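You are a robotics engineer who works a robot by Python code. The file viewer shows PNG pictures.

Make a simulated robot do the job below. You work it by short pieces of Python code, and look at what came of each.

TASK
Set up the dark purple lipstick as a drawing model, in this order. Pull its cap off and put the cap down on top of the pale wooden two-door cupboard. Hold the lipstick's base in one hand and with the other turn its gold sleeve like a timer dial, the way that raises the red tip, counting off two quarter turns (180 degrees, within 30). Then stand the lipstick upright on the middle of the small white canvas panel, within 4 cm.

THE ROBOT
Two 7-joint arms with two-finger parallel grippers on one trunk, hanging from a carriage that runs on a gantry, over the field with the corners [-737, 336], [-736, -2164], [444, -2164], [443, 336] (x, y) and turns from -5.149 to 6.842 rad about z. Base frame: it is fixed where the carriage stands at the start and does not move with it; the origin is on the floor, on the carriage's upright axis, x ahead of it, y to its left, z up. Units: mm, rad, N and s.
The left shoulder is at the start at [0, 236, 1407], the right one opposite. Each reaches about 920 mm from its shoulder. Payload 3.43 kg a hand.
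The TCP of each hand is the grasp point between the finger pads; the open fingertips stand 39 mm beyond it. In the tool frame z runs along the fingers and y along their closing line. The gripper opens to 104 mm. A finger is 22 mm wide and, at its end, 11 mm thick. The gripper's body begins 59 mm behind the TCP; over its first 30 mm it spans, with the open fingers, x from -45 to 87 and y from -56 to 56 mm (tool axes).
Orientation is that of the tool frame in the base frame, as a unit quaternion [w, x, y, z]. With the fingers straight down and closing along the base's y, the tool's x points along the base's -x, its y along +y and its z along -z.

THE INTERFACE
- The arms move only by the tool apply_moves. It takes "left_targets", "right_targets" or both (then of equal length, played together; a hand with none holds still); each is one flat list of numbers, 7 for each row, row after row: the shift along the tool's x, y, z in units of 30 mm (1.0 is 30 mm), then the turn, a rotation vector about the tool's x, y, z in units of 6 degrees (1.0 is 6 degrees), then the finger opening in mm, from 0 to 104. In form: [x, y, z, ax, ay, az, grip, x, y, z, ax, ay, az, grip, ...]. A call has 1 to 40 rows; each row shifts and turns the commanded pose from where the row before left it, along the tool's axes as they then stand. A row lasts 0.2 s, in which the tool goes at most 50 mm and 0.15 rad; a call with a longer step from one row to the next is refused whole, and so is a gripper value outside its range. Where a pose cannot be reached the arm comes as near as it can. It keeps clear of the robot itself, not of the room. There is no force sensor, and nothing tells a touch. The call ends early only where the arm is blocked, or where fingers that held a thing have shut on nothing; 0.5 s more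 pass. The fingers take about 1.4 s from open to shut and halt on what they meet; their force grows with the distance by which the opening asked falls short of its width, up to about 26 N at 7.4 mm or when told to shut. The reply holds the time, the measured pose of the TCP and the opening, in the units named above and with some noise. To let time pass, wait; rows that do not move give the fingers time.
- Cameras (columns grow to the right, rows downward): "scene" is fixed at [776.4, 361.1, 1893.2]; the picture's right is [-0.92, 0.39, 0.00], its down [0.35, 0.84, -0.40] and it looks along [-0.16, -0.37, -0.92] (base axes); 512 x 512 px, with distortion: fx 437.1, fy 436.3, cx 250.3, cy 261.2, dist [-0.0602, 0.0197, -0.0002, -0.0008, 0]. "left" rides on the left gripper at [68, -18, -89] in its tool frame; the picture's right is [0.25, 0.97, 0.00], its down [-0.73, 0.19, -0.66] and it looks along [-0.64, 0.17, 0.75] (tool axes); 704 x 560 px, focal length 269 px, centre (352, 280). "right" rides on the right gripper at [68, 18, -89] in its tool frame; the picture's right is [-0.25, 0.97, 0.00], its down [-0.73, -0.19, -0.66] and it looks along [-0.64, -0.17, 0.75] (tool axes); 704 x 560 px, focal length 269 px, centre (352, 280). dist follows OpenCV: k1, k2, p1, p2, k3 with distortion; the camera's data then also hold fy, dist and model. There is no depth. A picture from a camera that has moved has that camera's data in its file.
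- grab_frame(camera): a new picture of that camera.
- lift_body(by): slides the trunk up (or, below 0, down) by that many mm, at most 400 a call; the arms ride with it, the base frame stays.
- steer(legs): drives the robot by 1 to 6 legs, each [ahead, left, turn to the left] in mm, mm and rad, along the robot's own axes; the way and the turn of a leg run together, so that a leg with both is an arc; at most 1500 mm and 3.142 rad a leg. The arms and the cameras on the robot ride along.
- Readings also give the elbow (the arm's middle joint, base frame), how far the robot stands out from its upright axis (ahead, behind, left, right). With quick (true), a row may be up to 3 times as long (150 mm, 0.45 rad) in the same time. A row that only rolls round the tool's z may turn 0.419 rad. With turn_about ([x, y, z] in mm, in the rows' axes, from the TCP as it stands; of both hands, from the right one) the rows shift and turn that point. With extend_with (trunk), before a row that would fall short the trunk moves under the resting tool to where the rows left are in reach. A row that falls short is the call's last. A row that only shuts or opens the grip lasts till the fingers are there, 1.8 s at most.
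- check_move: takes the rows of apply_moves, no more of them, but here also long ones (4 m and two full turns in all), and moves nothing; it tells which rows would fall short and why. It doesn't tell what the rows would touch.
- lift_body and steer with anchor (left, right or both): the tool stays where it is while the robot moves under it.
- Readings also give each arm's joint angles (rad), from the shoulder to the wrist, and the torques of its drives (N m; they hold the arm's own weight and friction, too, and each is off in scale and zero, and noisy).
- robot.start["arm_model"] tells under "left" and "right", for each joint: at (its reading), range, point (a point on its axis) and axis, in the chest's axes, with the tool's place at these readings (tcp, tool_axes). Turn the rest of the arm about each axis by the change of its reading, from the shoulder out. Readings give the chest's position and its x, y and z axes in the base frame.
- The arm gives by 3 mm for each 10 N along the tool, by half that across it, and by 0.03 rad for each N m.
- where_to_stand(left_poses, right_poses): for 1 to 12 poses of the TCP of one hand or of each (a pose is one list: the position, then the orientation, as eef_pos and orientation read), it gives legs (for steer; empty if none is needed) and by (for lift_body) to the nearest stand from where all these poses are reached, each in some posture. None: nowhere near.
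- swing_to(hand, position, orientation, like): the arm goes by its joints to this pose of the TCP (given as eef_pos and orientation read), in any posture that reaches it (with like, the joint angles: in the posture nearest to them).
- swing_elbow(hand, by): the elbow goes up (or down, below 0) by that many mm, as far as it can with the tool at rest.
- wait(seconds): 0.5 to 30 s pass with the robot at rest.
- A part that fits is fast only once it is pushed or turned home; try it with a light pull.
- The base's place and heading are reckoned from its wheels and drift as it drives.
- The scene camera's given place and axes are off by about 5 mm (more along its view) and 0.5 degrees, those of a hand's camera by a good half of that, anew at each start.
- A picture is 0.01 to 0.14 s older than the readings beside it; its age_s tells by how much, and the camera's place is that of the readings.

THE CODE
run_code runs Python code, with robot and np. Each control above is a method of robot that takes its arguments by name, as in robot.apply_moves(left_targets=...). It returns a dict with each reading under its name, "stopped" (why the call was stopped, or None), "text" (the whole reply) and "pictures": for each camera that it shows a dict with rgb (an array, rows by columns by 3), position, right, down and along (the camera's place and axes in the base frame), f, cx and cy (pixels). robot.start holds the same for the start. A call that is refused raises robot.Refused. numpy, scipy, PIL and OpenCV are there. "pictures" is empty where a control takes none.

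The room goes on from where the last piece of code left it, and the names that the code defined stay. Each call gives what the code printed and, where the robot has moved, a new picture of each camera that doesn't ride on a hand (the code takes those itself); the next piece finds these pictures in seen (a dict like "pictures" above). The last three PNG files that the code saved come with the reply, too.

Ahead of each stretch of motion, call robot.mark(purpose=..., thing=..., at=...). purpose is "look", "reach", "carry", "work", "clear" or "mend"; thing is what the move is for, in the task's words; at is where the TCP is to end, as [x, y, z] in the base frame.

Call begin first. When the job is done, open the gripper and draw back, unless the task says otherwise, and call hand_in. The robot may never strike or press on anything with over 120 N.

Request:
begin()

```text
The code runs in /workdir/runs/start0.
t: 0.0
left_eef_pos: [527.8, 77.2, 1107.6]
left_orientation: [0.0, -0.001, 1.0, 0.0]
left_grip_width: 103.9
left_joint angles: [-0.291, 0.333, 0.541, 1.185, 1.854, 2.852, 2.145]
left_joint torques: [0.01, 18.56, 16.54, 9.28, 0.1, 0.05, -0.05]
left_elbow: [192.4, 178.7, 1178.4]
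right_eef_pos: [421.4, -344.7, 1165.8]
right_orientation: [0.001, 0.0, 1.0, 0.0]
right_grip_width: 103.9
right_joint angles: [0.255, -0.501, 1.66, 0.904, 1.847, 2.861, 1.593]
right_joint torques: [0.34, 11.46, 16.87, 9.49, -0.02, -0.11, -0.07]
right_elbow: [81.7, -257.2, 1234.9]
trunk travel left (down, up): [-420.0, 220.0]
robot x, y, heading: [0.9, -0.2, 0.004]
stands out: [591.0, 157.0, 324.0, 412.0]
chest position: [0.1, 0.6, 1407.7]
chest axes: [[1.0, 0.0, 0.0], [0.0, 1.0, 0.0], [0.0, 0.0, 1.0]]
at 0 s; pictures: scene
```

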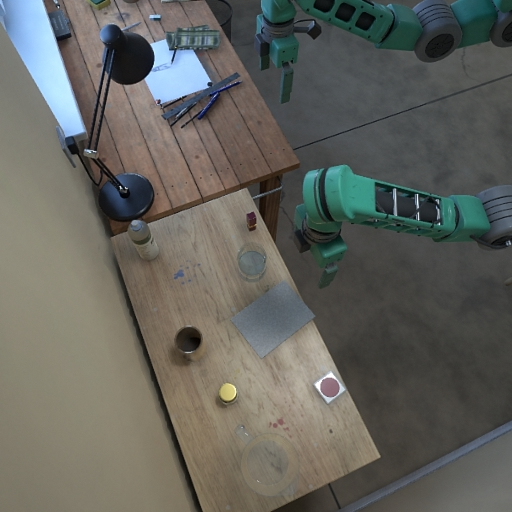

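```python
from PIL import Image
import cv2
print(robot.start.keys())
print(robot.start['arm_model'])
P={}
for c in ['scene','left','right']:
    r=robot.grab_frame(camera=c)
    p=r['pictures'][c]; P[c]=p
    print({k:v for k,v in p.items() if k!='rgb'})
    im=Image.fromarray(p['rgb'])
    if c=='scene': im=im.resize((1280,1280),Image.LANCZOS)
    im.save(c+'.png')
```

```text
dict_keys(['stopped', 'text', 't', 'left_eef_pos', 'left_orientation', 'left_grip_width', 'left_joint angles', 'left_joint torques', 'left_elbow', 'right_eef_pos', 'right_orientation', 'right_grip_width', 'right_joint angles', 'right_joint torques', 'right_elbow', 'trunk travel left (down, up)', 'robot x, y, heading', 'stands out', 'chest position', 'chest axes', 'pictures', 'arm_model'])
{'left': {'at': [-0.29095, 0.33249, 0.5414, 1.18455, 1.85371, 2.85274, 2.14484], 'range': [[-1.8675, 1.8675], [-1.15192, 2.16421], [-0.45379, 1.65806], [0.03491, 2.56563], [-2.86234, 2.86234], [-2.86234, 2.86234], [-3.00197, 3.00197]], 'point': [[0.0, 235.9, 102.8], [0.0, 235.9, 0.0], [50.6, 220.8, -152.8], [192.4, 178.3, -227.8], [311.3, 142.7, -204.5], [528.0, 77.8, -84.5], [528.0, 77.8, -154.5]], 'axis': [[0.0, 0.0, 1.0], [-0.2869, -0.958, 0.0], [-0.2869, -0.958, 0.0], [-0.2869, -0.958, 0.0], [-0.8463, 0.2535, -0.4686], [-0.7272, 0.4702, 0.5001], [-0.0001, 0.0, 1.0]], 'slides': [False, False, False, False, False, False, False], 'tcp': [528.0, 77.8, -299.0], 'tool_axes': [[-1.0, 0.0, -0.0001], [0.0, 1.0, 0.0], [0.0001, 0.0, -1.0]]}, 'right': {'at': [0.25429, -0.50039, 1.65998, 0.90443, 1.84708, 2.86007, 1.59279], 'range': [[-1.8675, 1.8675], [-1.15192, 2.16421], [-0.45379, 1.65806], [0.03491, 2.56563], [-2.86234, 2.86234], [-2.86234, 2.86234], [-3.00197, 3.00197]], 'point': [[0.0, -235.9, 102.8], [0.0, -235.9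, 0.0], [-75.1, -216.4, -141.9], [82.9, -257.5, -172.1], [202.8, -288.6, -148.1], [421.1, -345.4, -26.8], [421.4, -345.4, -96.8]], 'axis': [[0.0, 0.0, -1.0], [-0.2516, -0.9678, 0.0], [-0.2516, -0.9678, 0.0], [-0.2516, -0.9678, 0.0], [0.8524, -0.2216, 0.4735], [0.8676, 0.0185, -0.4969], [0.0038, -0.0008, -1.0]], 'slides': [False, False, False, False, False, False, False], 'tcp': [421.9, -345.6, -241.3], 'tool_axes': [[-1.0, 0.0001, -0.0038], [0.0001, 1.0, -0.0008], [0.0038, -0.0008, -1.0]]}}
{'position': array([ 776.4,  361.1, 1893.2]), 'right': array([-0.9228,  0.3852,  0.    ]), 'down': array([ 0.3525,  0.8444, -0.4034]), 'along': array([-0.1554, -0.3723, -0.915 ]), 'f': 437.1, 'cx': 250.3, 'cy': 261.2, 'fy': 436.3, 'dist': array([-0.0602,  0.0197, -0.0002, -0.0008,  0.    ]), 'model': 'radial', 'age_s': 0.052}
{'position': array([ 459.5,   60.2, 1197.5]), 'right': array([-0.2509,  0.968 ,  0.0017]), 'down': array([0.7291, 0.1878, 0.6582]), 'along': array([ 0.6368,  0.1664, -0.7528]), 'f': 268.7, 'cx': 352.0, 'cy': 280.0, 'age_s': 0.048}
{'position': array([ 353.4, -328.7, 1254.8]), 'right': array([ 2.536e-01,  9.674e-01, -2.000e-04]), 'down': array([ 0.727 , -0.1905,  0.6596]), 'along': array([ 0.638 , -0.1674, -0.7516]), 'f': 268.7, 'cx': 352.0, 'cy': 280.0, 'age_s': 0.043}
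at 0 s; pictures: scene.png, left.png, right.png
```

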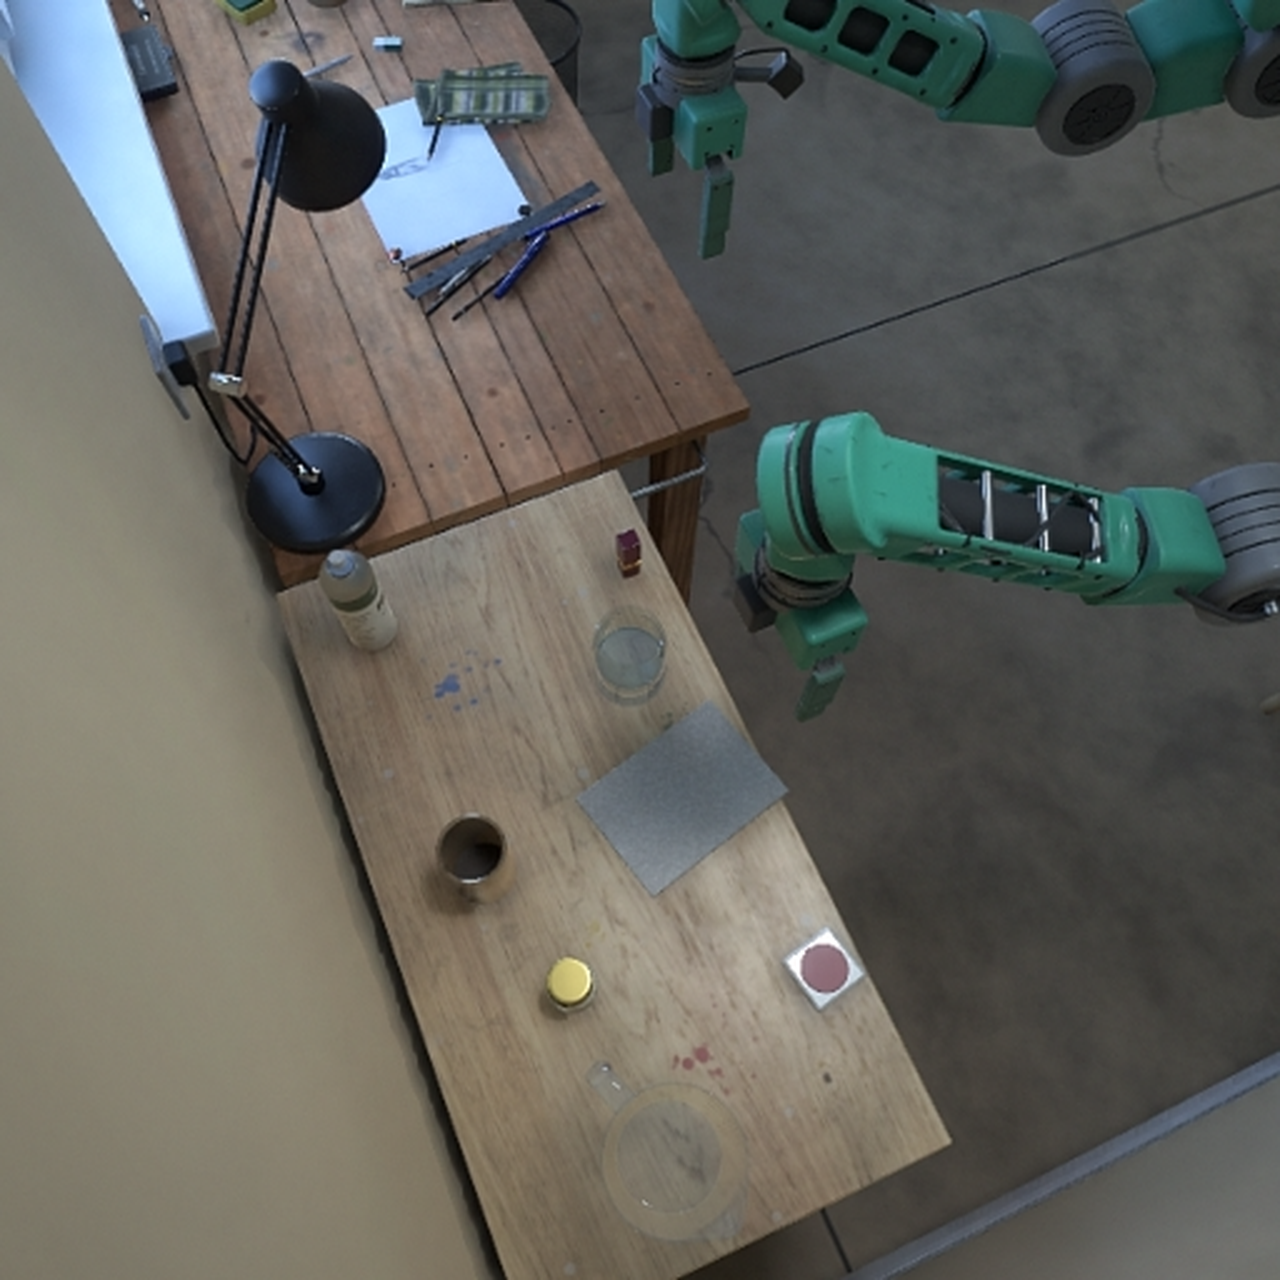

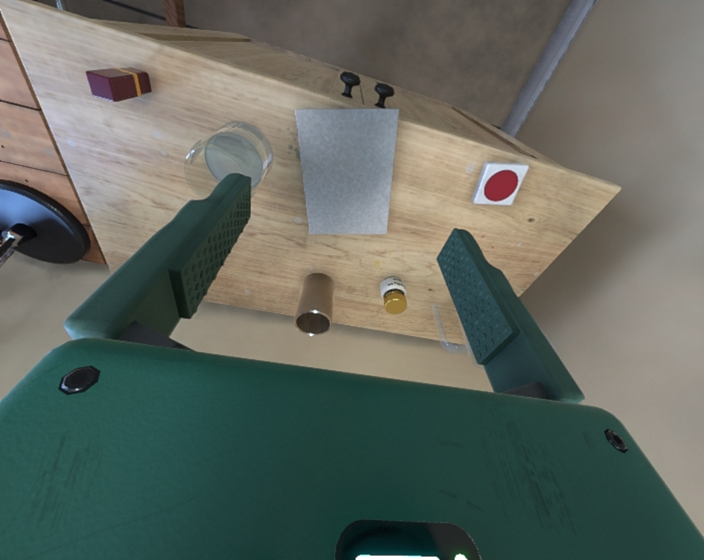

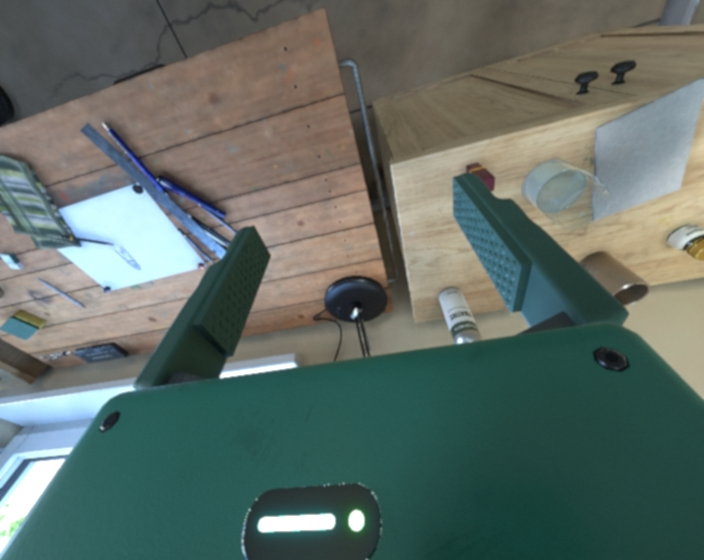

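```python
def crop(p,box,name,s=6):
    im=Image.fromarray(p['rgb']).crop(box)
    im=im.resize((im.width*s,im.height*s),Image.BICUBIC); im.save(name); return im
def ray(p,u,v):
    if 'dist' in p:
        K=np.array([[p['f'],0,p['cx']],[0,p['fy'],p['cy']],[0,0,1]])
        x,y=cv2.undistortPoints(np.array([[[u,v]]],float),K,np.array(p['dist']))[0,0]
    else:
        x=(u-p['cx'])/p['f'];y=(v-p['cy'])/p['f']
    d=x*np.array(p['right'])+y*np.array(p['down'])+np.array(p['along'])
    return np.array(p['position'],float),d/np.linalg.norm(d)
def tri(*obs):
    A=np.zeros((3,3));b=np.zeros(3);R=[ray(*o) for o in obs]
    for o,d in R:
        M=np.eye(3)-np.outer(d,d);A+=M;b+=M@o
    X=np.linalg.solve(A,b)
    return X.round(1),[round(float(np.linalg.norm(np.cross(X-o,d))),1) for o,d in R]
def onz(p,u,v,z):
    o,d=ray(p,u,v);return (o+d*(z-o[2])/d[2]).round(1)
def proj(p,X):
    X=np.array(X,float)-p['position'];x=X@p['right']/(X@p['along']);y=X@p['down']/(X@p['along'])
    if 'dist' in p:
        k1,k2,p1,p2,k3=p['dist'];r2=x*x+y*y;q=1+k1*r2+k2*r2*r2
        x,y=x*q+2*p1*x*y+p2*(r2+2*x*x),y*q+p1*(r2+2*y*y)+2*p2*x*y
    return np.array([p['cx']+p['f']*x,p['cy']+p.get('fy',p['f'])*y]).round(1)
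crop(P['left'],(70,50,170,120),'a.png',10)
crop(P['left'],(450,140,550,220),'b.png',10)
crop(P['scene'],(225,195,280,250),'c.png',16)
```

```text
at 0 s; pictures: a.png, b.png, c.png
```

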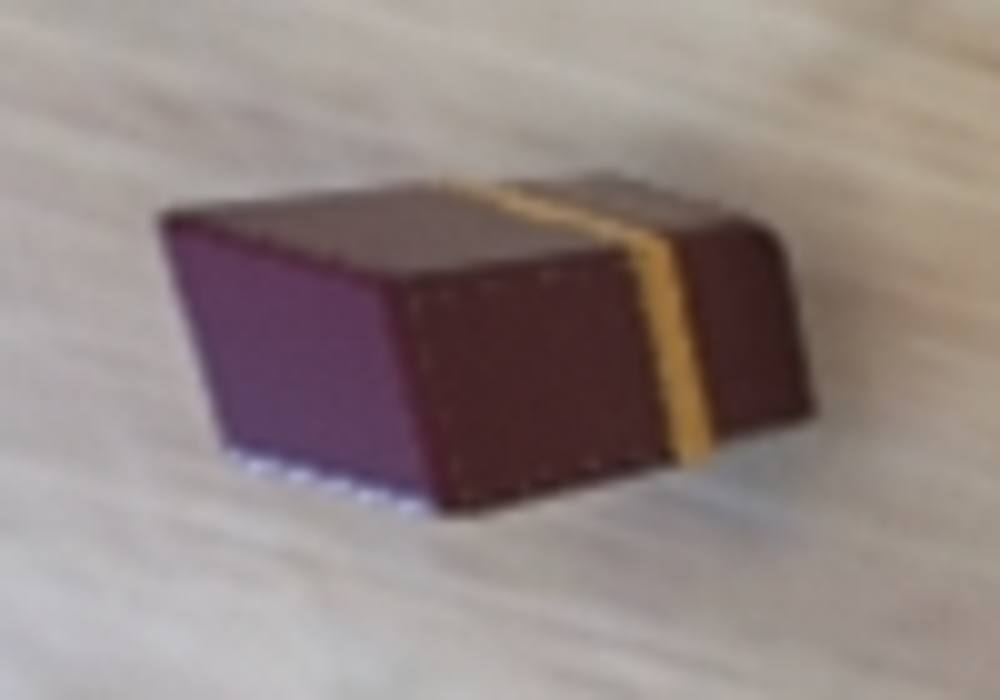

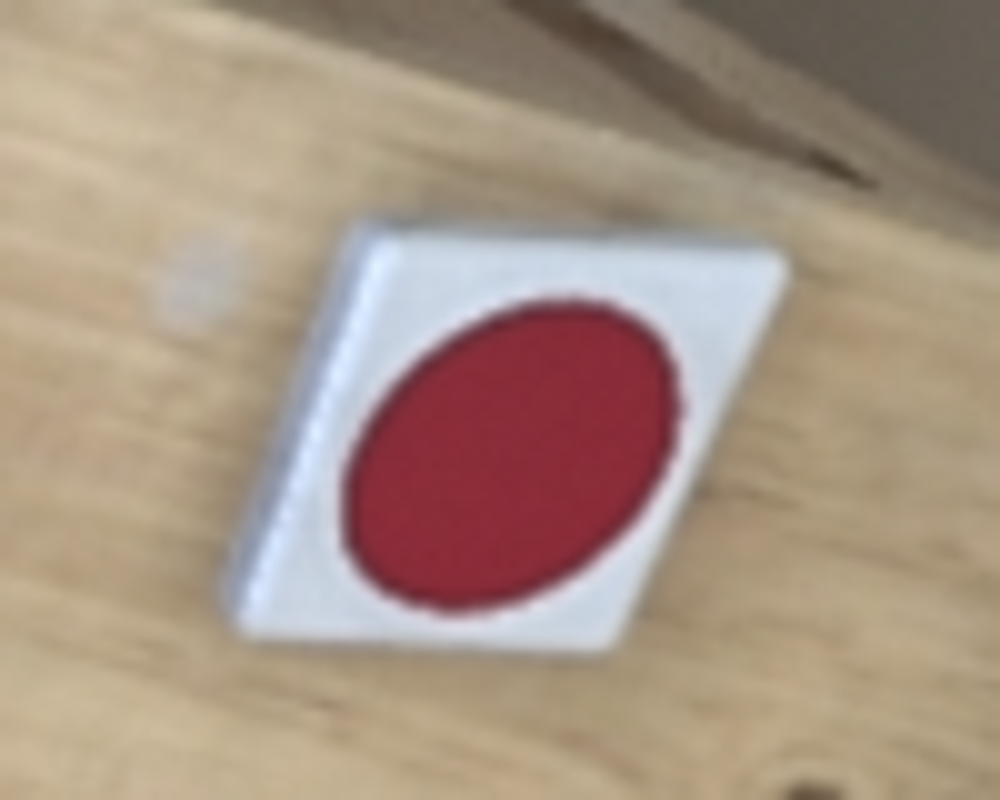

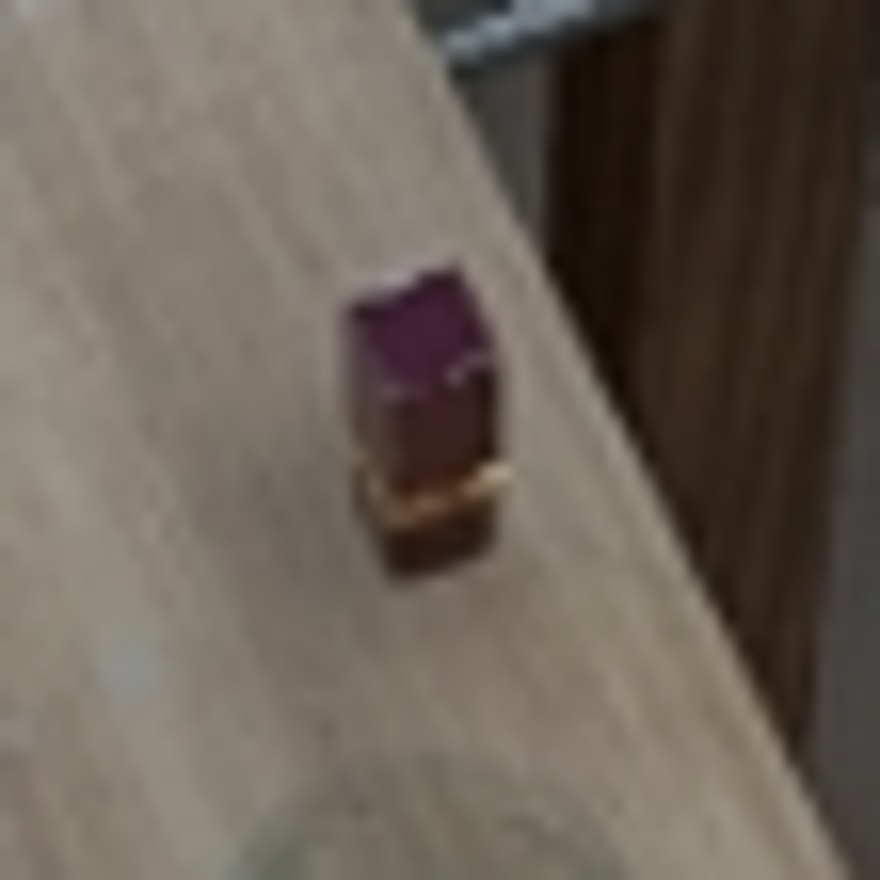

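```python
S,L,R_=P['scene'],P['left'],P['right']
k=2.5
def s(u,v): return (S,(u+.5)/k-.5,(v+.5)/k-.5)
print('panel',tri(s(711,700),(L,295,109),(R_,596,128)),tri(s(789,790),(L,399,109)),tri(s(655,896),(L,388,234),(R_,681,189)),tri(s(577,799),(L,308,234),(R_,593,221)))
print('red',tri(s(825,968),(L,501,185.5)))
print('corner',tri(s(951,1141),(L,621,187)), tri(s(617,470),(R_,391,164)))
def sc(u,v): return (S,225+u/16-.5,195+v/16-.5)
def la(u,v): return (L,70+u/10-.5,50+v/10-.5)
print('top',tri(sc(460,265),la(160,215)),tri(sc(500,362),la(400,280)),tri(sc(385,398),la(445,518)),tri(sc(342,305),la(225,455)))
print('bot',tri(sc(495,550),la(770,222)),tri(sc(392,582),la(815,415)))
print('desk corner',tri(s(749,408),(R_,325,9)))
crop(L,(270,60,430,260),'a.png',5)
crop(R_,(440,40,704,260),'b.png',4)
crop(S,(220,270,330,370),'c.png',8)
```

```text
panel (array([533.8,   3.4, 803.9]), [4.9, 3.9, 4.6]) (array([500.7, 129.3, 823.2]), [0.1, 0.1]) (array([672.3, 173.3, 808.9]), [4.9, 5.3, 6.7]) (array([706.2,  47.8, 805.5]), [5.0, 3.4, 4.2])
red (array([548.8, 301.4, 827.1]), [2.0, 2.0])
corner (array([509.3, 485.9, 810.2]), [3.4, 3.4]) (array([ 510.4, -304.8,  804.5]), [0.2, 0.2])
top (array([ 540.4, -183.8,  873.4]), [3.0, 3.0]) (array([ 540.9, -164.8,  871.4]), [3.1, 3.1]) (array([ 561.3, -165.7,  872.3]), [2.8, 2.8]) (array([ 561. , -185.6,  871.6]), [2.6, 2.6])
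bot (array([ 540.8, -164.8,  806.5]), [2.2, 2.2]) (array([ 559.8, -165.6,  805.2]), [3.1, 3.1])
desk corner (array([ 310.9, -353.7,  761. ]), [0.5, 0.5])
at 0 s; pictures: a.png, b.png, c.png
```

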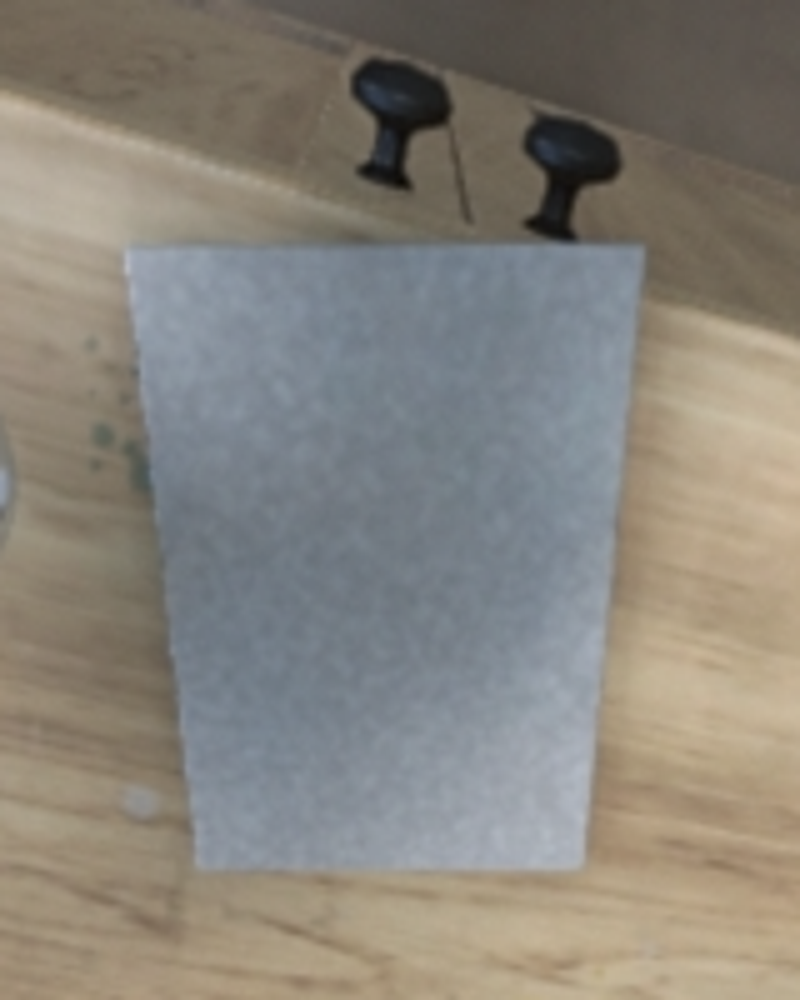

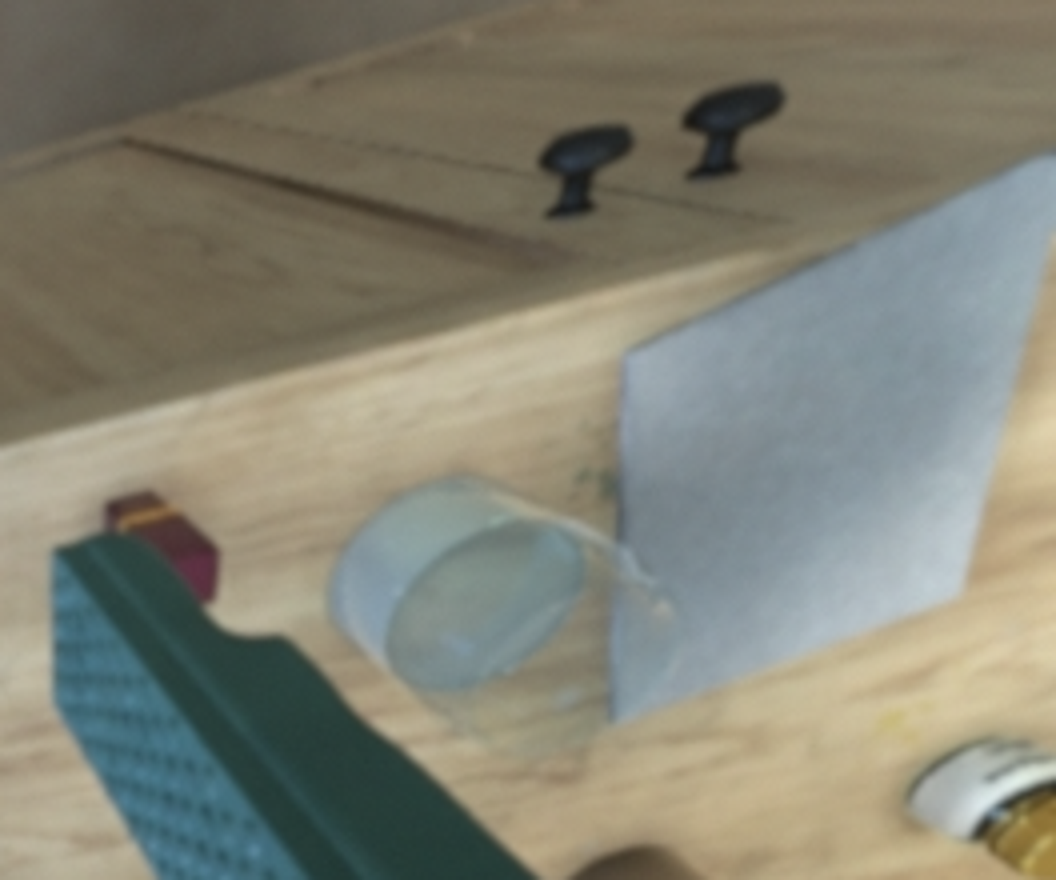

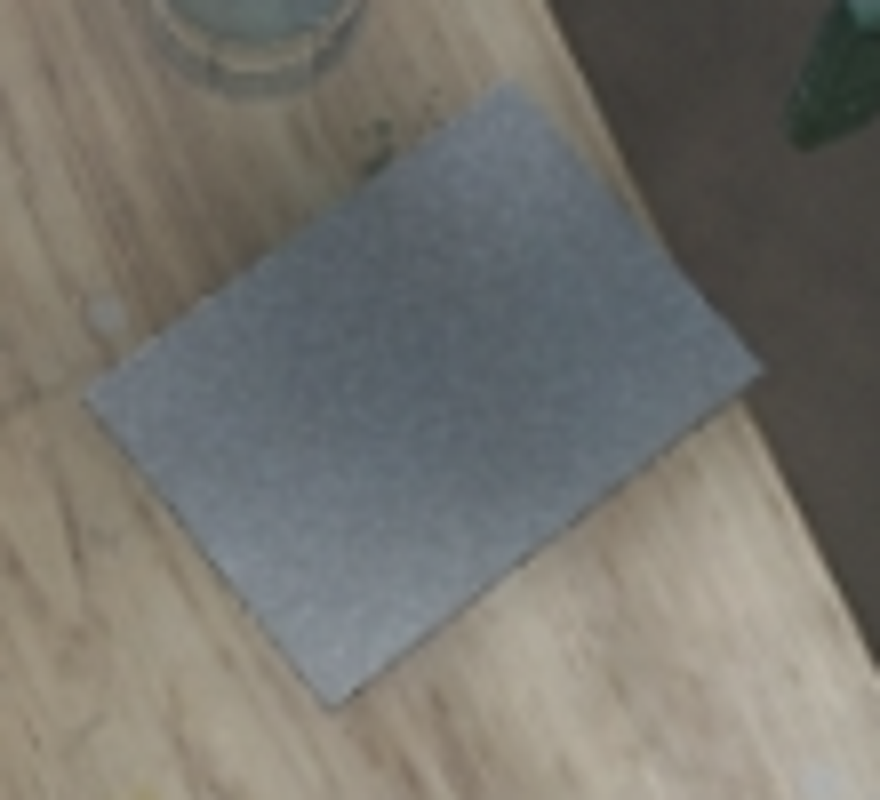

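```python
from scipy.optimize import least_squares
from scipy.spatial.transform import Rotation as Rot, Slerp
def projf(p,X):
    X=np.array(X,float)-p['position'];x=X@p['right']/(X@p['along']);y=X@p['down']/(X@p['along'])
    if 'dist' in p:
        k1,k2,p1,p2,k3=p['dist'];r2=x*x+y*y;q=1+k1*r2+k2*r2*r2
        x,y=x*q+2*p1*x*y+p2*(r2+2*x*x),y*q+p1*(r2+2*y*y)+2*p2*x*y
    return np.array([p['cx']+p['f']*x,p['cy']+p.get('fy',p['f'])*y])
def corner(q,sx,sy,h,z0=805):
    c,s_=np.cos(q[2]),np.sin(q[2]);w=q[3]/2
    return [q[0]+c*sx*w-s_*sy*w,q[1]+s_*sx*w+c*sy*w,z0+h]
obs=[((-1,-1,4),la(157,213)),((-1,1,4),la(400,280)),((1,1,4),la(445,520)),((1,-1,4),la(225,458)),
     ((-1,1,None),la(775,222)),((1,1,None),la(817,415)),((-1,-1,None),la(610,172)),
     ((-1,1,5),la(668,238)),((1,1,5),la(718,450)),((-1,1,6),la(630,245)),((1,1,6),la(682,463))]
def res(q): return np.concatenate([projf(o[0],corner(q,c[0],c[1],0 if c[2] is None else q[c[2]]))-o[1:] for c,o in obs])
f=least_squares(res,[551,-175,0,20,67,22,26]);print(f.x.round(2),np.abs(f.fun).max())
print('glass water',tri(s(630,657),(L,233,160),(R_,563,191)))
print('glass rim',tri(s(630,647),(L,219,172)))
print('bottle top',tri(s(340,563),(R_,467,345)),onz(S,*s(375,632)[1:],805))
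print('cup',tri(s(471,848),(L,313,322),(R_,630,293)))
def Q(R): 
    q=Rot.from_matrix(R).as_quat();return [q[3],q[0],q[1],q[2]]
def RM(q): return Rot.from_quat([q[1],q[2],q[3],q[0]]).as_matrix()
def Rdown(az):
    x=np.array([np.cos(az),np.sin(az),0]);z=np.array([0,0,-1.]);return np.c_[x,np.cross(z,x),z]
def Rside(yaw,pitch):
    z=np.array([np.cos(yaw)*np.cos(pitch),np.sin(yaw)*np.cos(pitch),-np.sin(pitch)]);y=np.array([np.sin(yaw),-np.cos(yaw),0]);return np.c_[np.cross(y,z),y,z]
d=np.radians
lp=[[551,-175,920]+Q(Rdown(d(90))),[551,-175,990]+Q(Rdown(d(90))),[640,-190,880]+Q(Rdown(d(90))),[551,-175,920]+Q(Rdown(d(-90))),[603,88,880]+Q(Rdown(d(-90)))]
rp=[[531,-175,818]+Q(Rside(0,0)),[440,-175,830]+Q(Rside(0,0)),[531,-175,860]+Q(Rside(0,0))]
print(robot.where_to_stand(left_poses=lp,right_poses=rp)['text'])
```

```text
[ 5.5103e+02 -1.7134e+02 -1.0000e-02  1.9570e+01  6.7610e+01  2.1940e+01
  2.8880e+01] 1.2731333900494235
glass water (array([599.1, -56.1, 852.7]), [1.7, 2.3, 1.8])
glass rim (array([600. , -54.5, 890.8]), [2.1, 2.1])
bottle top (array([ 838.4, -224. ,  944.2]), [0.9, 0.9]) [ 837.  -212.5  805. ]
cup (array([817.7,  83. , 898.9]), [1.8, 3.3, 2.8])
legs: [[225.0, -150.0, 0.0]]
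by: -100.0
at 0 s; pictures: scene
```

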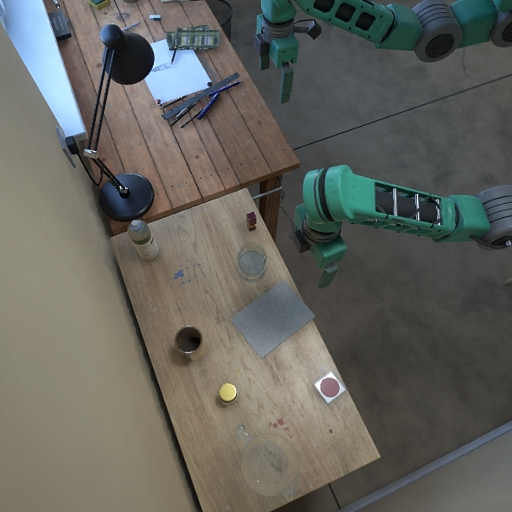

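```python
AM=robot.start['arm_model']
def fk(h,q,chest,full=False):
    m=AM[h];R=np.eye(3);t=np.zeros(3);pts=[]
    for i in range(7):
        a=np.array(m['axis'][i]);p=np.array(m['point'][i]);pts.append(R@p+t+chest)
        Ri=Rot.from_rotvec(a/np.linalg.norm(a)*(q[i]-m['at'][i])).as_matrix()
        t=t+R@(p-Ri@p);R=R@Ri
    pos=R@np.array(m['tcp'])+t+chest;Rt=R@np.array(m['tool_axes']).T
    return (pos,Rt,np.array(pts)) if full else (pos,Rt)
def ik(h,pos,R,chest,q0,w=2.0):
    rg=np.array(AM[h]['range']);q0=np.clip(q0,rg[:,0]+1e-3,rg[:,1]-1e-3)
    def r(q):
        p,Rt=fk(h,q,chest);return np.r_[p-pos,300*Rot.from_matrix(R.T@Rt).as_rotvec(),w*(q-q0)]
    f=least_squares(r,q0,bounds=(rg[:,0],rg[:,1]),max_nfev=60);return f.x,np.linalg.norm(f.fun[:6])
np.set_printoptions(suppress=True,linewidth=160,precision=3)
for chest in [(200,-170,1250),(150,-200,1200),(130,-220,1150)]:
    chest=np.array(chest,float);print(chest)
    q=np.array(AM['left']['at'])
    for p in lp:
        if p[3:]==lp[3][3:] and q[6]>-1: q[6]-=np.pi
        q,e=ik('left',np.array(p[:3]),RM(p[3:]),chest,q);print(' L',q.round(2),round(e,1),fk('left',q,chest,1)[2][3].round())
    for q0 in ([0,0,0.5,0.5,1.8,1.5,-1.5],[0,0,0.5,0.5,-1.2,1.5,1.5],[0,0,0.5,0.5,1.2,-1.5,-1.5],[0,0,0.5,0.5,-1.2,-1.5,1.5]):
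        p=rp[0];q,e=ik('right',np.array(p[:3]),RM(p[3:]),chest,np.array(q0,float));print(' R',q.round(2),round(e,1),fk('right',q,chest,1)[2][3].round())
```

```text
[ 200. -170. 1250.]
 L [-0.6  -0.38  1.07  1.35  1.93  2.77  0.96] 0.0 [260.  25. 999.]
 L [-0.6  -0.53  1.57  1.03  1.84  2.86  0.88] 0.0 [ 262.   23. 1060.]
 L [-0.53 -0.11  1.07  0.89  2.27  2.35  1.23] 0.0 [ 318.   -3. 1027.]
 L [-0.6  -0.52  1.34  1.14  2.11  2.56 -2.  ] 0.0 [ 252.   30. 1027.]
 L [ 0.05 -0.66  1.34  1.18  2.25  2.38 -2.52] 0.0 [ 232.   68. 1021.]
 R [-1.1  -0.62  0.39  1.54  1.07  1.32  1.49] 0.1 [ 157. -491.  953.]
 R [-1.1  -0.87  0.9   1.18  1.02  1.34  1.59] 0.1 [ 164. -478.  985.]
 R [-1.1  -0.69  0.52  1.45 -1.34 -1.32 -0.88] 0.1 [ 158. -489.  959.]
 R [-1.1  -1.01  1.24  0.9  -1.4  -1.36 -0.69] 0.1 [ 171. -464. 1015.]
[ 150. -200. 1200.]
 L [-0.48 -0.36  1.37  1.03  1.9   2.81  0.81] 0.1 [239. -11. 995.]
 L [-0.48 -0.37  1.66  0.81  1.84  2.86  0.76] 14.6 [ 245.  -14. 1040.]
 L [-0.43  0.04  1.13  0.72  2.21  2.43  1.07] 0.0 [ 305.  -35. 1010.]
 L [-0.48 -0.42  1.52  0.9   2.03  2.66 -2.2 ] 0.0 [ 234.   -8. 1013.]
 L [ 0.11 -0.45  1.49  0.87  2.19  2.46 -2.64] 0.0 [ 238.   46. 1005.]
 R [-1.   -0.52  0.41  1.58  1.18  1.18  1.37] 0.1 [ 117. -487.  895.]
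 R [-1.   -0.83  1.03  1.13  1.1   1.2   1.51] 0.1 [ 124. -477.  940.]
 R [-1.   -0.59  0.54  1.49 -1.33 -1.18 -1.1 ] 0.1 [ 118. -486.  902.]
 R [-1.   -0.97  1.37  0.84 -1.44 -1.22 -0.85] 0.1 [ 131. -465.  975.]
[ 130. -220. 1150.]
 L [-0.43 -0.34  1.66  0.74  1.87  2.83  0.73] 0.1 [231. -30. 993.]
 L [-0.43 -0.23  1.66  0.71  1.84  2.86  0.7 ] 40.7 [ 248.  -37. 1007.]
 L [-0.38  0.14  1.18  0.65  2.1   2.58  0.91] 0.0 [304. -54. 985.]
 L [-0.43 -0.34  1.66  0.74  1.87  2.83 -2.41] 0.0 [231. -30. 993.]
 L [ 0.15 -0.3   1.56  0.72  2.08  2.6  -2.78] 0.0 [246.  34. 982.]
 R [-0.98 -0.47  0.44  1.63  1.28  1.16  1.22] 0.1 [ 108. -490.  843.]
 R [-0.98 -0.81  1.12  1.16  1.18  1.16  1.38] 0.1 [ 112. -484.  896.]
 R [-0.98 -0.54  0.58  1.55 -1.25 -1.15 -1.27] 0.1 [ 108. -489.  851.]
 R [-0.98 -0.96  1.45  0.87 -1.39 -1.17 -1.  ] 0.1 [ 117. -475.  933.]
at 0 s; pictures: none, as the robot has not moved
```

```python
for chest in [(60,-230,1270),(60,-240,1250)]:
    chest=np.array(chest,float);print(chest)
    q=np.array(AM['left']['at'])
    for p in lp:
        if p[3:]==lp[3][3:] and q[6]>-1: q[6]-=np.pi
        q,e=ik('left',np.array(p[:3]),RM(p[3:]),chest,q);print(' L',q.round(2),round(e,1),fk('left',q,chest,1)[2][3].round())
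    for p in rp:
        q,e=ik('right',np.array(p[:3]),RM(p[3:]),chest,np.array([-1,-.3,0.8,1,1.3,1.2,1.3]));print(' R',q.round(2),round(e,1),fk('right',q,chest,1)[2][3].round())
for z in (1100,1150,1200,1250): print(onz(S,*s(385,145)[1:],z))
```

```text
[  60. -230. 1270.]
 L [-0.35  0.12  0.69  1.16  2.09  2.58  0.88] 0.0 [ 211.  -50. 1024.]
 L [-0.35  0.06  1.02  0.96  1.91  2.8   0.69] 0.0 [ 220.  -53. 1066.]
 L [-0.33  0.5   0.5   0.72  2.4   2.14  1.15] 0.0 [ 282.  -69. 1073.]
 L [-0.35  0.03  0.89  1.    2.17  2.48 -2.19] 0.0 [ 207.  -48. 1040.]
 L [ 0.15  0.14  0.79  0.88  2.32  2.27 -2.54] 0.0 [ 232.   32. 1043.]
 R [-0.85 -0.28  0.6   0.92  1.02  1.04  1.71] 0.0 [  88. -434.  973.]
 R [-1.05 -0.52  0.69  1.09  1.05  1.27  1.56] 0.0 [  53. -478.  977.]
 R [-0.85 -0.37  0.7   1.03  1.11  1.02  1.59] 0.0 [  79. -445.  978.]
[  60. -240. 1250.]
 L [-0.34  0.08  0.81  1.11  2.04  2.64  0.81] 0.0 [ 212.  -57. 1015.]
 L [-0.33  0.03  1.16  0.87  1.87  2.84  0.63] 0.0 [ 220.  -60. 1063.]
 L [-0.31  0.46  0.61  0.69  2.37  2.2   1.11] 0.0 [ 281.  -75. 1061.]
 L [-0.33 -0.01  1.02  0.93  2.14  2.52 -2.24] 0.0 [ 206.  -55. 1034.]
 L [ 0.17  0.12  0.9   0.8   2.3   2.3  -2.58] 0.0 [ 234.   25. 1037.]
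 R [-0.86 -0.3   0.64  0.95  1.06  1.05  1.64] 0.0 [  88. -443.  956.]
 R [-1.07 -0.53  0.73  1.12  1.08  1.28  1.5 ] 0.0 [  54. -487.  959.]
 R [-0.86 -0.38  0.73  1.05  1.15  1.03  1.52] 0.0 [  80. -453.  961.]
[ 649.9 -579.  1100. ]
[ 657.9 -519.7 1150. ]
[ 665.9 -460.5 1200. ]
[ 673.8 -401.2 1250. ]
at 0 s; pictures: none, as the robot has not moved
```

```python
LOG=[]
def show(r):
    global st; st=r
    print('stopped',r['stopped'],'t',r['t'])
    for h in ('left','right'): print(h,r[h+'_eef_pos'],r[h+'_orientation'],'g',r[h+'_grip_width'],'q',r[h+'_joint angles'],'tau',r[h+'_joint torques'])
    print('chest',r['chest position'],r['robot x, y, heading'])
def shot(c,save=True):
    r=robot.grab_frame(camera=c);p=r['pictures'][c];p['st']={k:v for k,v in r.items() if k!='pictures'};p['cam']=c;LOG.append(p)
    if save: Image.fromarray(p['rgb']).save(c+'.png')
    return p
robot.mark(purpose='reach',thing='dark purple lipstick',at=[531,-173,818])
r=robot.steer(legs=[[60,-230,0]]);show(r)
L1=shot('left',0);R1=shot('right',0);Image.fromarray(R1['rgb']).save('a.png')
r=robot.lift_body(by=-140);show(r)
L2=shot('left');R2=shot('right')
print(L2['st'].keys())
```

```text
stopped None t 2.0
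left [588.2, -150.6, 1107.5] [0.0, -0.001, 1.0, 0.0] g 103.9 q [-0.291, 0.332, 0.541, 1.185, 1.854, 2.852, 2.145] tau [0.46, 18.12, 16.43, 9.32, 0.17, 0.06, -0.11]
right [482.0, -572.9, 1165.1] [0.001, 0.0, 1.0, -0.001] g 103.9 q [0.255, -0.501, 1.66, 0.904, 1.847, 2.861, 1.593] tau [-0.01, 11.61, 16.97, 9.49, -0.03, -0.1, -0.1]
chest [61.5, -227.7, 1406.6] [59.8, -226.9, 0.003]
stopped None t 4.3
left [588.7, -150.9, 968.3] [0.0, -0.001, 1.0, 0.0] g 103.9 q [-0.291, 0.347, 0.501, 1.213, 1.843, 2.864, 2.135] tau [0.03, 18.92, 16.08, 9.8, 0.21, -0.11, -0.07]
right [482.3, -573.3, 1025.9] [0.001, 0.0, 1.0, -0.001] g 103.9 q [0.255, -0.499, 1.646, 0.915, 1.852, 2.855, 1.597] tau [0.07, 11.68, 16.94, 9.79, 0.09, -0.15, 0.12]
chest [61.2, -228.3, 1269.6] [60.8, -230.0, 0.001]
dict_keys(['stopped', 'text', 'taken'])
at 4 s; pictures: scene, a.png, left.png, right.png
```

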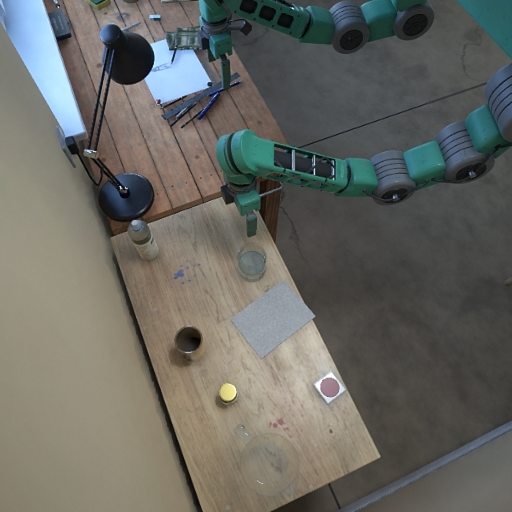

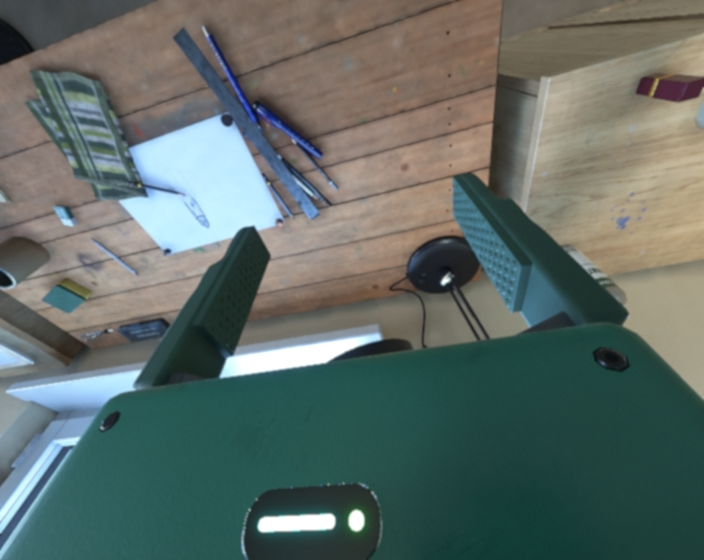

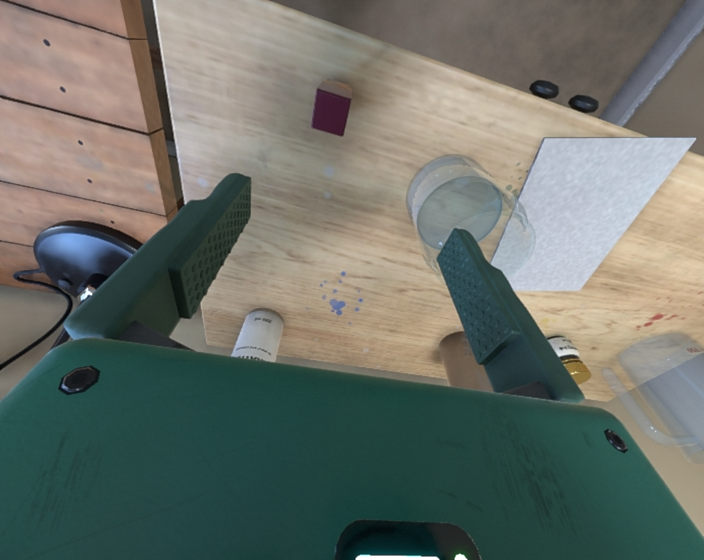

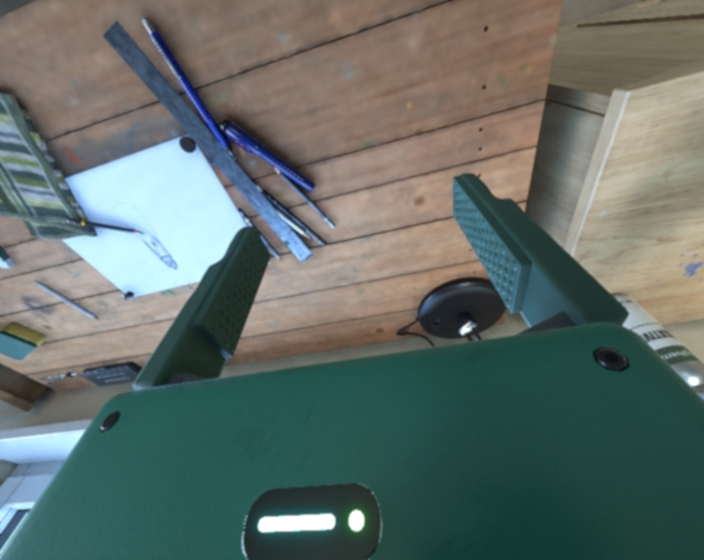

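```python
print(proj(L1,[551,-173,840]),L1['position'],L2['position'])
Image.fromarray(L1['rgb']).save('a.png')
crop(L2,(295,70,375,150),'b.png',10)
crop(R1,(624,55,704,125),'c.png',10)
```

```text
[340.8  82.2] [ 519.5 -168.4 1196.6] [ 519.9 -168.9 1058.1]
at 4 s; pictures: a.png, b.png, c.png
```

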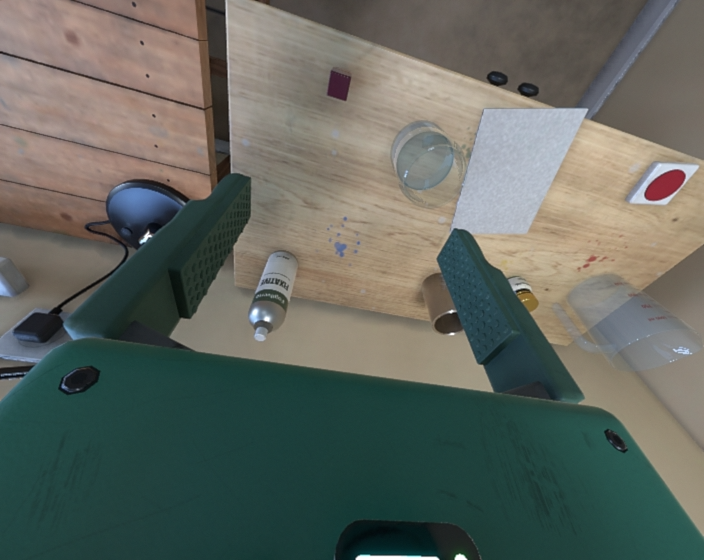

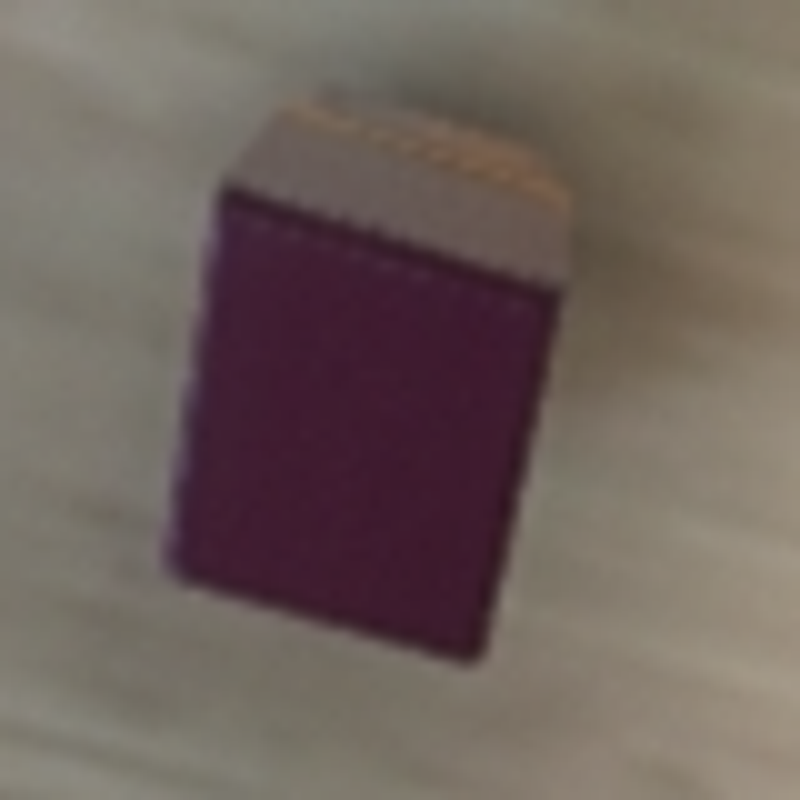

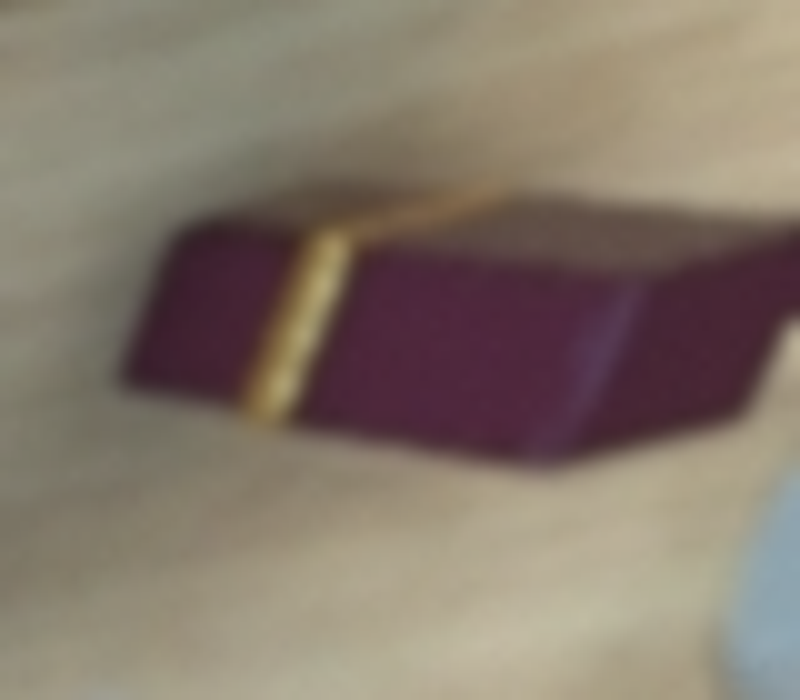

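```python
def cp(p,x0,y0,k): return lambda u,v:(p,x0+u/k-.5,y0+v/k-.5)
l2=cp(L2,295,70,10);r1=cp(R1,624,55,10)
obs2=obs+[((-1,-1,4),l2(222,183)),((-1,1,4),l2(565,286)),((1,1,4),l2(482,668)),((1,-1,4),l2(160,578)),
 ((-1,-1,None),r1(180,222)),((1,-1,None),r1(115,388)),((1,-1,4),r1(552,470)),((-1,-1,4),r1(640,278)),((1,1,4),r1(748,418))]
def res(q): return np.concatenate([projf(o[0],corner(q,c[0],c[1],0 if c[2] is None else q[c[2]],q[7]))-o[1:] for c,o in obs2])
f=least_squares(res,[551,-175,0,20,67,22,26,805]);print(f.x.round(3),np.abs(f.fun).max())
print('panel',tri((L,295,109),(L1,484,109),(L2,543,138)),tri((L,399,109),(L1,588,108),(L2,696,138)),tri((L,387,234),(L1,528,233),(L2,581,290)))
def pose(h): return np.array(st[h+'_eef_pos'],float),RM(st[h+'_orientation'])
def rows_from(p,R,way):
    out=[]
    for p2,R2,g in way:
        out+=list(R.T@(np.array(p2)-p)/30)+list(Rot.from_matrix(R.T@R2).as_rotvec()/d(6))+[g]
        p,R=np.array(p2,float),R2
    return [float(x) for x in out]
chest=np.array(st['chest position'])
q0=np.array(st['right_joint angles'])
pre=np.array([462,-173,828.]);Rpre=Rside(0,0)
q1,e=ik('right',pre,Rpre,chest,np.array([-1,-.5,0.9,1,1.05,1.2,1.56]));print(q1,e)
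for t in np.linspace(0,1,11):
    p,R,pts=fk('right',q0+(q1-q0)*t,chest,1);print(p.round(),R[:,2],R[:,0],'wrist',pts[5].round(),'cam',(p+R@[90,18,-100]).round())
```

```text
[ 553.221 -174.855    0.011   20.431   67.86    22.708   29.753  799.069] 2.1461673358676876
panel (array([536. ,   6.6, 801.5]), [0.1, 0.5, 0.6]) (array([502.6, 132.5, 802.6]), [0.7, 1.7, 1.1]) (array([675.5, 177.7, 804.8]), [1.4, 1.6, 0.2])
[-1.002 -0.526  0.821  0.944  1.03   1.217  1.623] 0.0029362499675048732
[ 483. -574. 1025.] [ 0.003 -0.    -1.   ] [-1.     0.    -0.003] wrist [ 482. -574. 1240.] cam [ 393. -556. 1125.]
[ 486. -564.  987.] [-0.066 -0.2   -0.978] [-0.981 -0.165  0.1  ] wrist [ 500. -521. 1197.] cam [ 401. -542. 1091.]
[ 491. -552.  958.] [-0.075 -0.404 -0.912] [-0.922 -0.32   0.218] wrist [ 507. -466. 1154.] cam [ 408. -525. 1063.]
[ 499. -536.  937.] [-0.02  -0.588 -0.808] [-0.823 -0.449  0.347] wrist [ 503. -410. 1111.] cam [ 417. -506. 1041.]
[ 510. -513.  922.] [ 0.099 -0.73  -0.676] [-0.69  -0.54   0.482] wrist [ 489. -356. 1067.] cam [ 426. -481. 1023.]
[ 523. -479.  912.] [ 0.268 -0.806 -0.527] [-0.534 -0.58   0.615] wrist [ 465. -306. 1025.] cam [ 434. -448. 1009.]
[ 533. -434.  902.] [ 0.467 -0.801 -0.375] [-0.37  -0.562  0.739] wrist [ 433. -262.  983.] cam [ 438. -408.  996.]
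[ 536. -377.  892.] [ 0.667 -0.707 -0.234] [-0.217 -0.486  0.847] wrist [ 393. -225.  942.] cam [ 437. -359.  983.]
[ 527. -311.  877.] [ 0.84  -0.53  -0.118] [-0.094 -0.357  0.929] wrist [ 347. -198.  902.] cam [ 425. -304.  966.]
[ 503. -241.  856.] [ 0.958 -0.285 -0.037] [-0.018 -0.188  0.982] wrist [ 298. -180.  864.] cam [ 401. -247.  945.]
[ 462. -173.  828.] [ 1. -0. -0.] [0. 0. 1.] wrist [ 247. -173.  828.] cam [ 362. -191.  918.]
at 4 s; pictures: none, as the robot has not moved
```

```python
def ease(n,a=0.15):
    t=(np.arange(n)+.5)/n;v=np.minimum(1,np.minimum(t,1-t)/a*0.7+0.3);c=np.cumsum(v);return c/c[-1]
pR,RR=pose('right');pL,RL=pose('left')
ts=np.linspace(0,1,201);Rs=[fk('right',q0+(q1-q0)*t,chest)[1] for t in ts]
arc=np.r_[0,np.cumsum([Rot.from_matrix(a.T@b).magnitude() for a,b in zip(Rs,Rs[1:])])];print(arc[-1])
n=27;wr=[];wl=[]
c1=np.array([420,-230,880.])
sl=Slerp([0,1],Rot.from_matrix([RL,Rdown(d(90))]))
q=q0.copy()
for u in ease(n):
    t=np.interp(u*arc[-1],arc,ts);R=fk('right',q0+(q1-q0)*t,chest)[1] if u<1 else Rpre
    R=Rot.from_matrix(R).as_matrix()
    p=(1-u)**2*pR+2*u*(1-u)*np.array([425,-300,920.])+u*u*pre
    wr.append((p,R,54));wl.append((pL+(np.array([553,-174,968])-pL)*u,sl(u).as_matrix(),46))
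    q,e=ik('right',p,R,chest,q)
    if len(wr)%3==0: print(p.round(),q.round(2),round(e,1),fk('right',q,chest,1)[2][5].round())
rr=rows_from(pR,RR,wr);rl=rows_from(pL,RL,wl)
print(np.linalg.norm(np.reshape(rr,(-1,7))[:,3:6],axis=1).max()*d(6))
print(robot.check_move(left_targets=rl,right_targets=rr)['text'])
```

```text
3.1784045952870636
[ 475. -536. 1011.] [ 0.09 -0.58  1.66  0.94  1.66  2.86  1.53] 0.0 [ 487. -502. 1223.]
[ 464. -475.  986.] [-0.19 -0.65  1.66  0.91  1.45  2.78  1.52] 0.0 [ 479. -383. 1179.]
[ 456. -416.  961.] [-0.45 -0.65  1.61  0.82  1.29  2.67  1.53] 0.0 [ 450. -275. 1122.]
[ 450. -362.  936.] [-0.67 -0.6   1.52  0.73  1.19  2.54  1.53] 0.0 [ 405. -192. 1059.]
[ 448. -312.  911.] [-0.84 -0.55  1.41  0.66  1.13  2.35  1.54] 0.0 [ 351. -140.  994.]
[ 448. -267.  887.] [-0.96 -0.54  1.31  0.61  1.1   2.11  1.57] 0.0 [ 301. -119.  935.]
[ 451. -226.  863.] [-1.03 -0.56  1.24  0.58  1.08  1.81  1.61] 0.0 [ 263. -125.  883.]
[ 457. -191.  841.] [-1.04 -0.61  1.2   0.58  1.02  1.47  1.68] 0.0 [ 246. -152.  845.]
[ 462. -173.  828.] [-1.   -0.64  1.19  0.58  0.96  1.25  1.73] 0.0 [ 247. -173.  828.]
0.13152709216278569
every row is in reach
at 4 s; pictures: scene
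```

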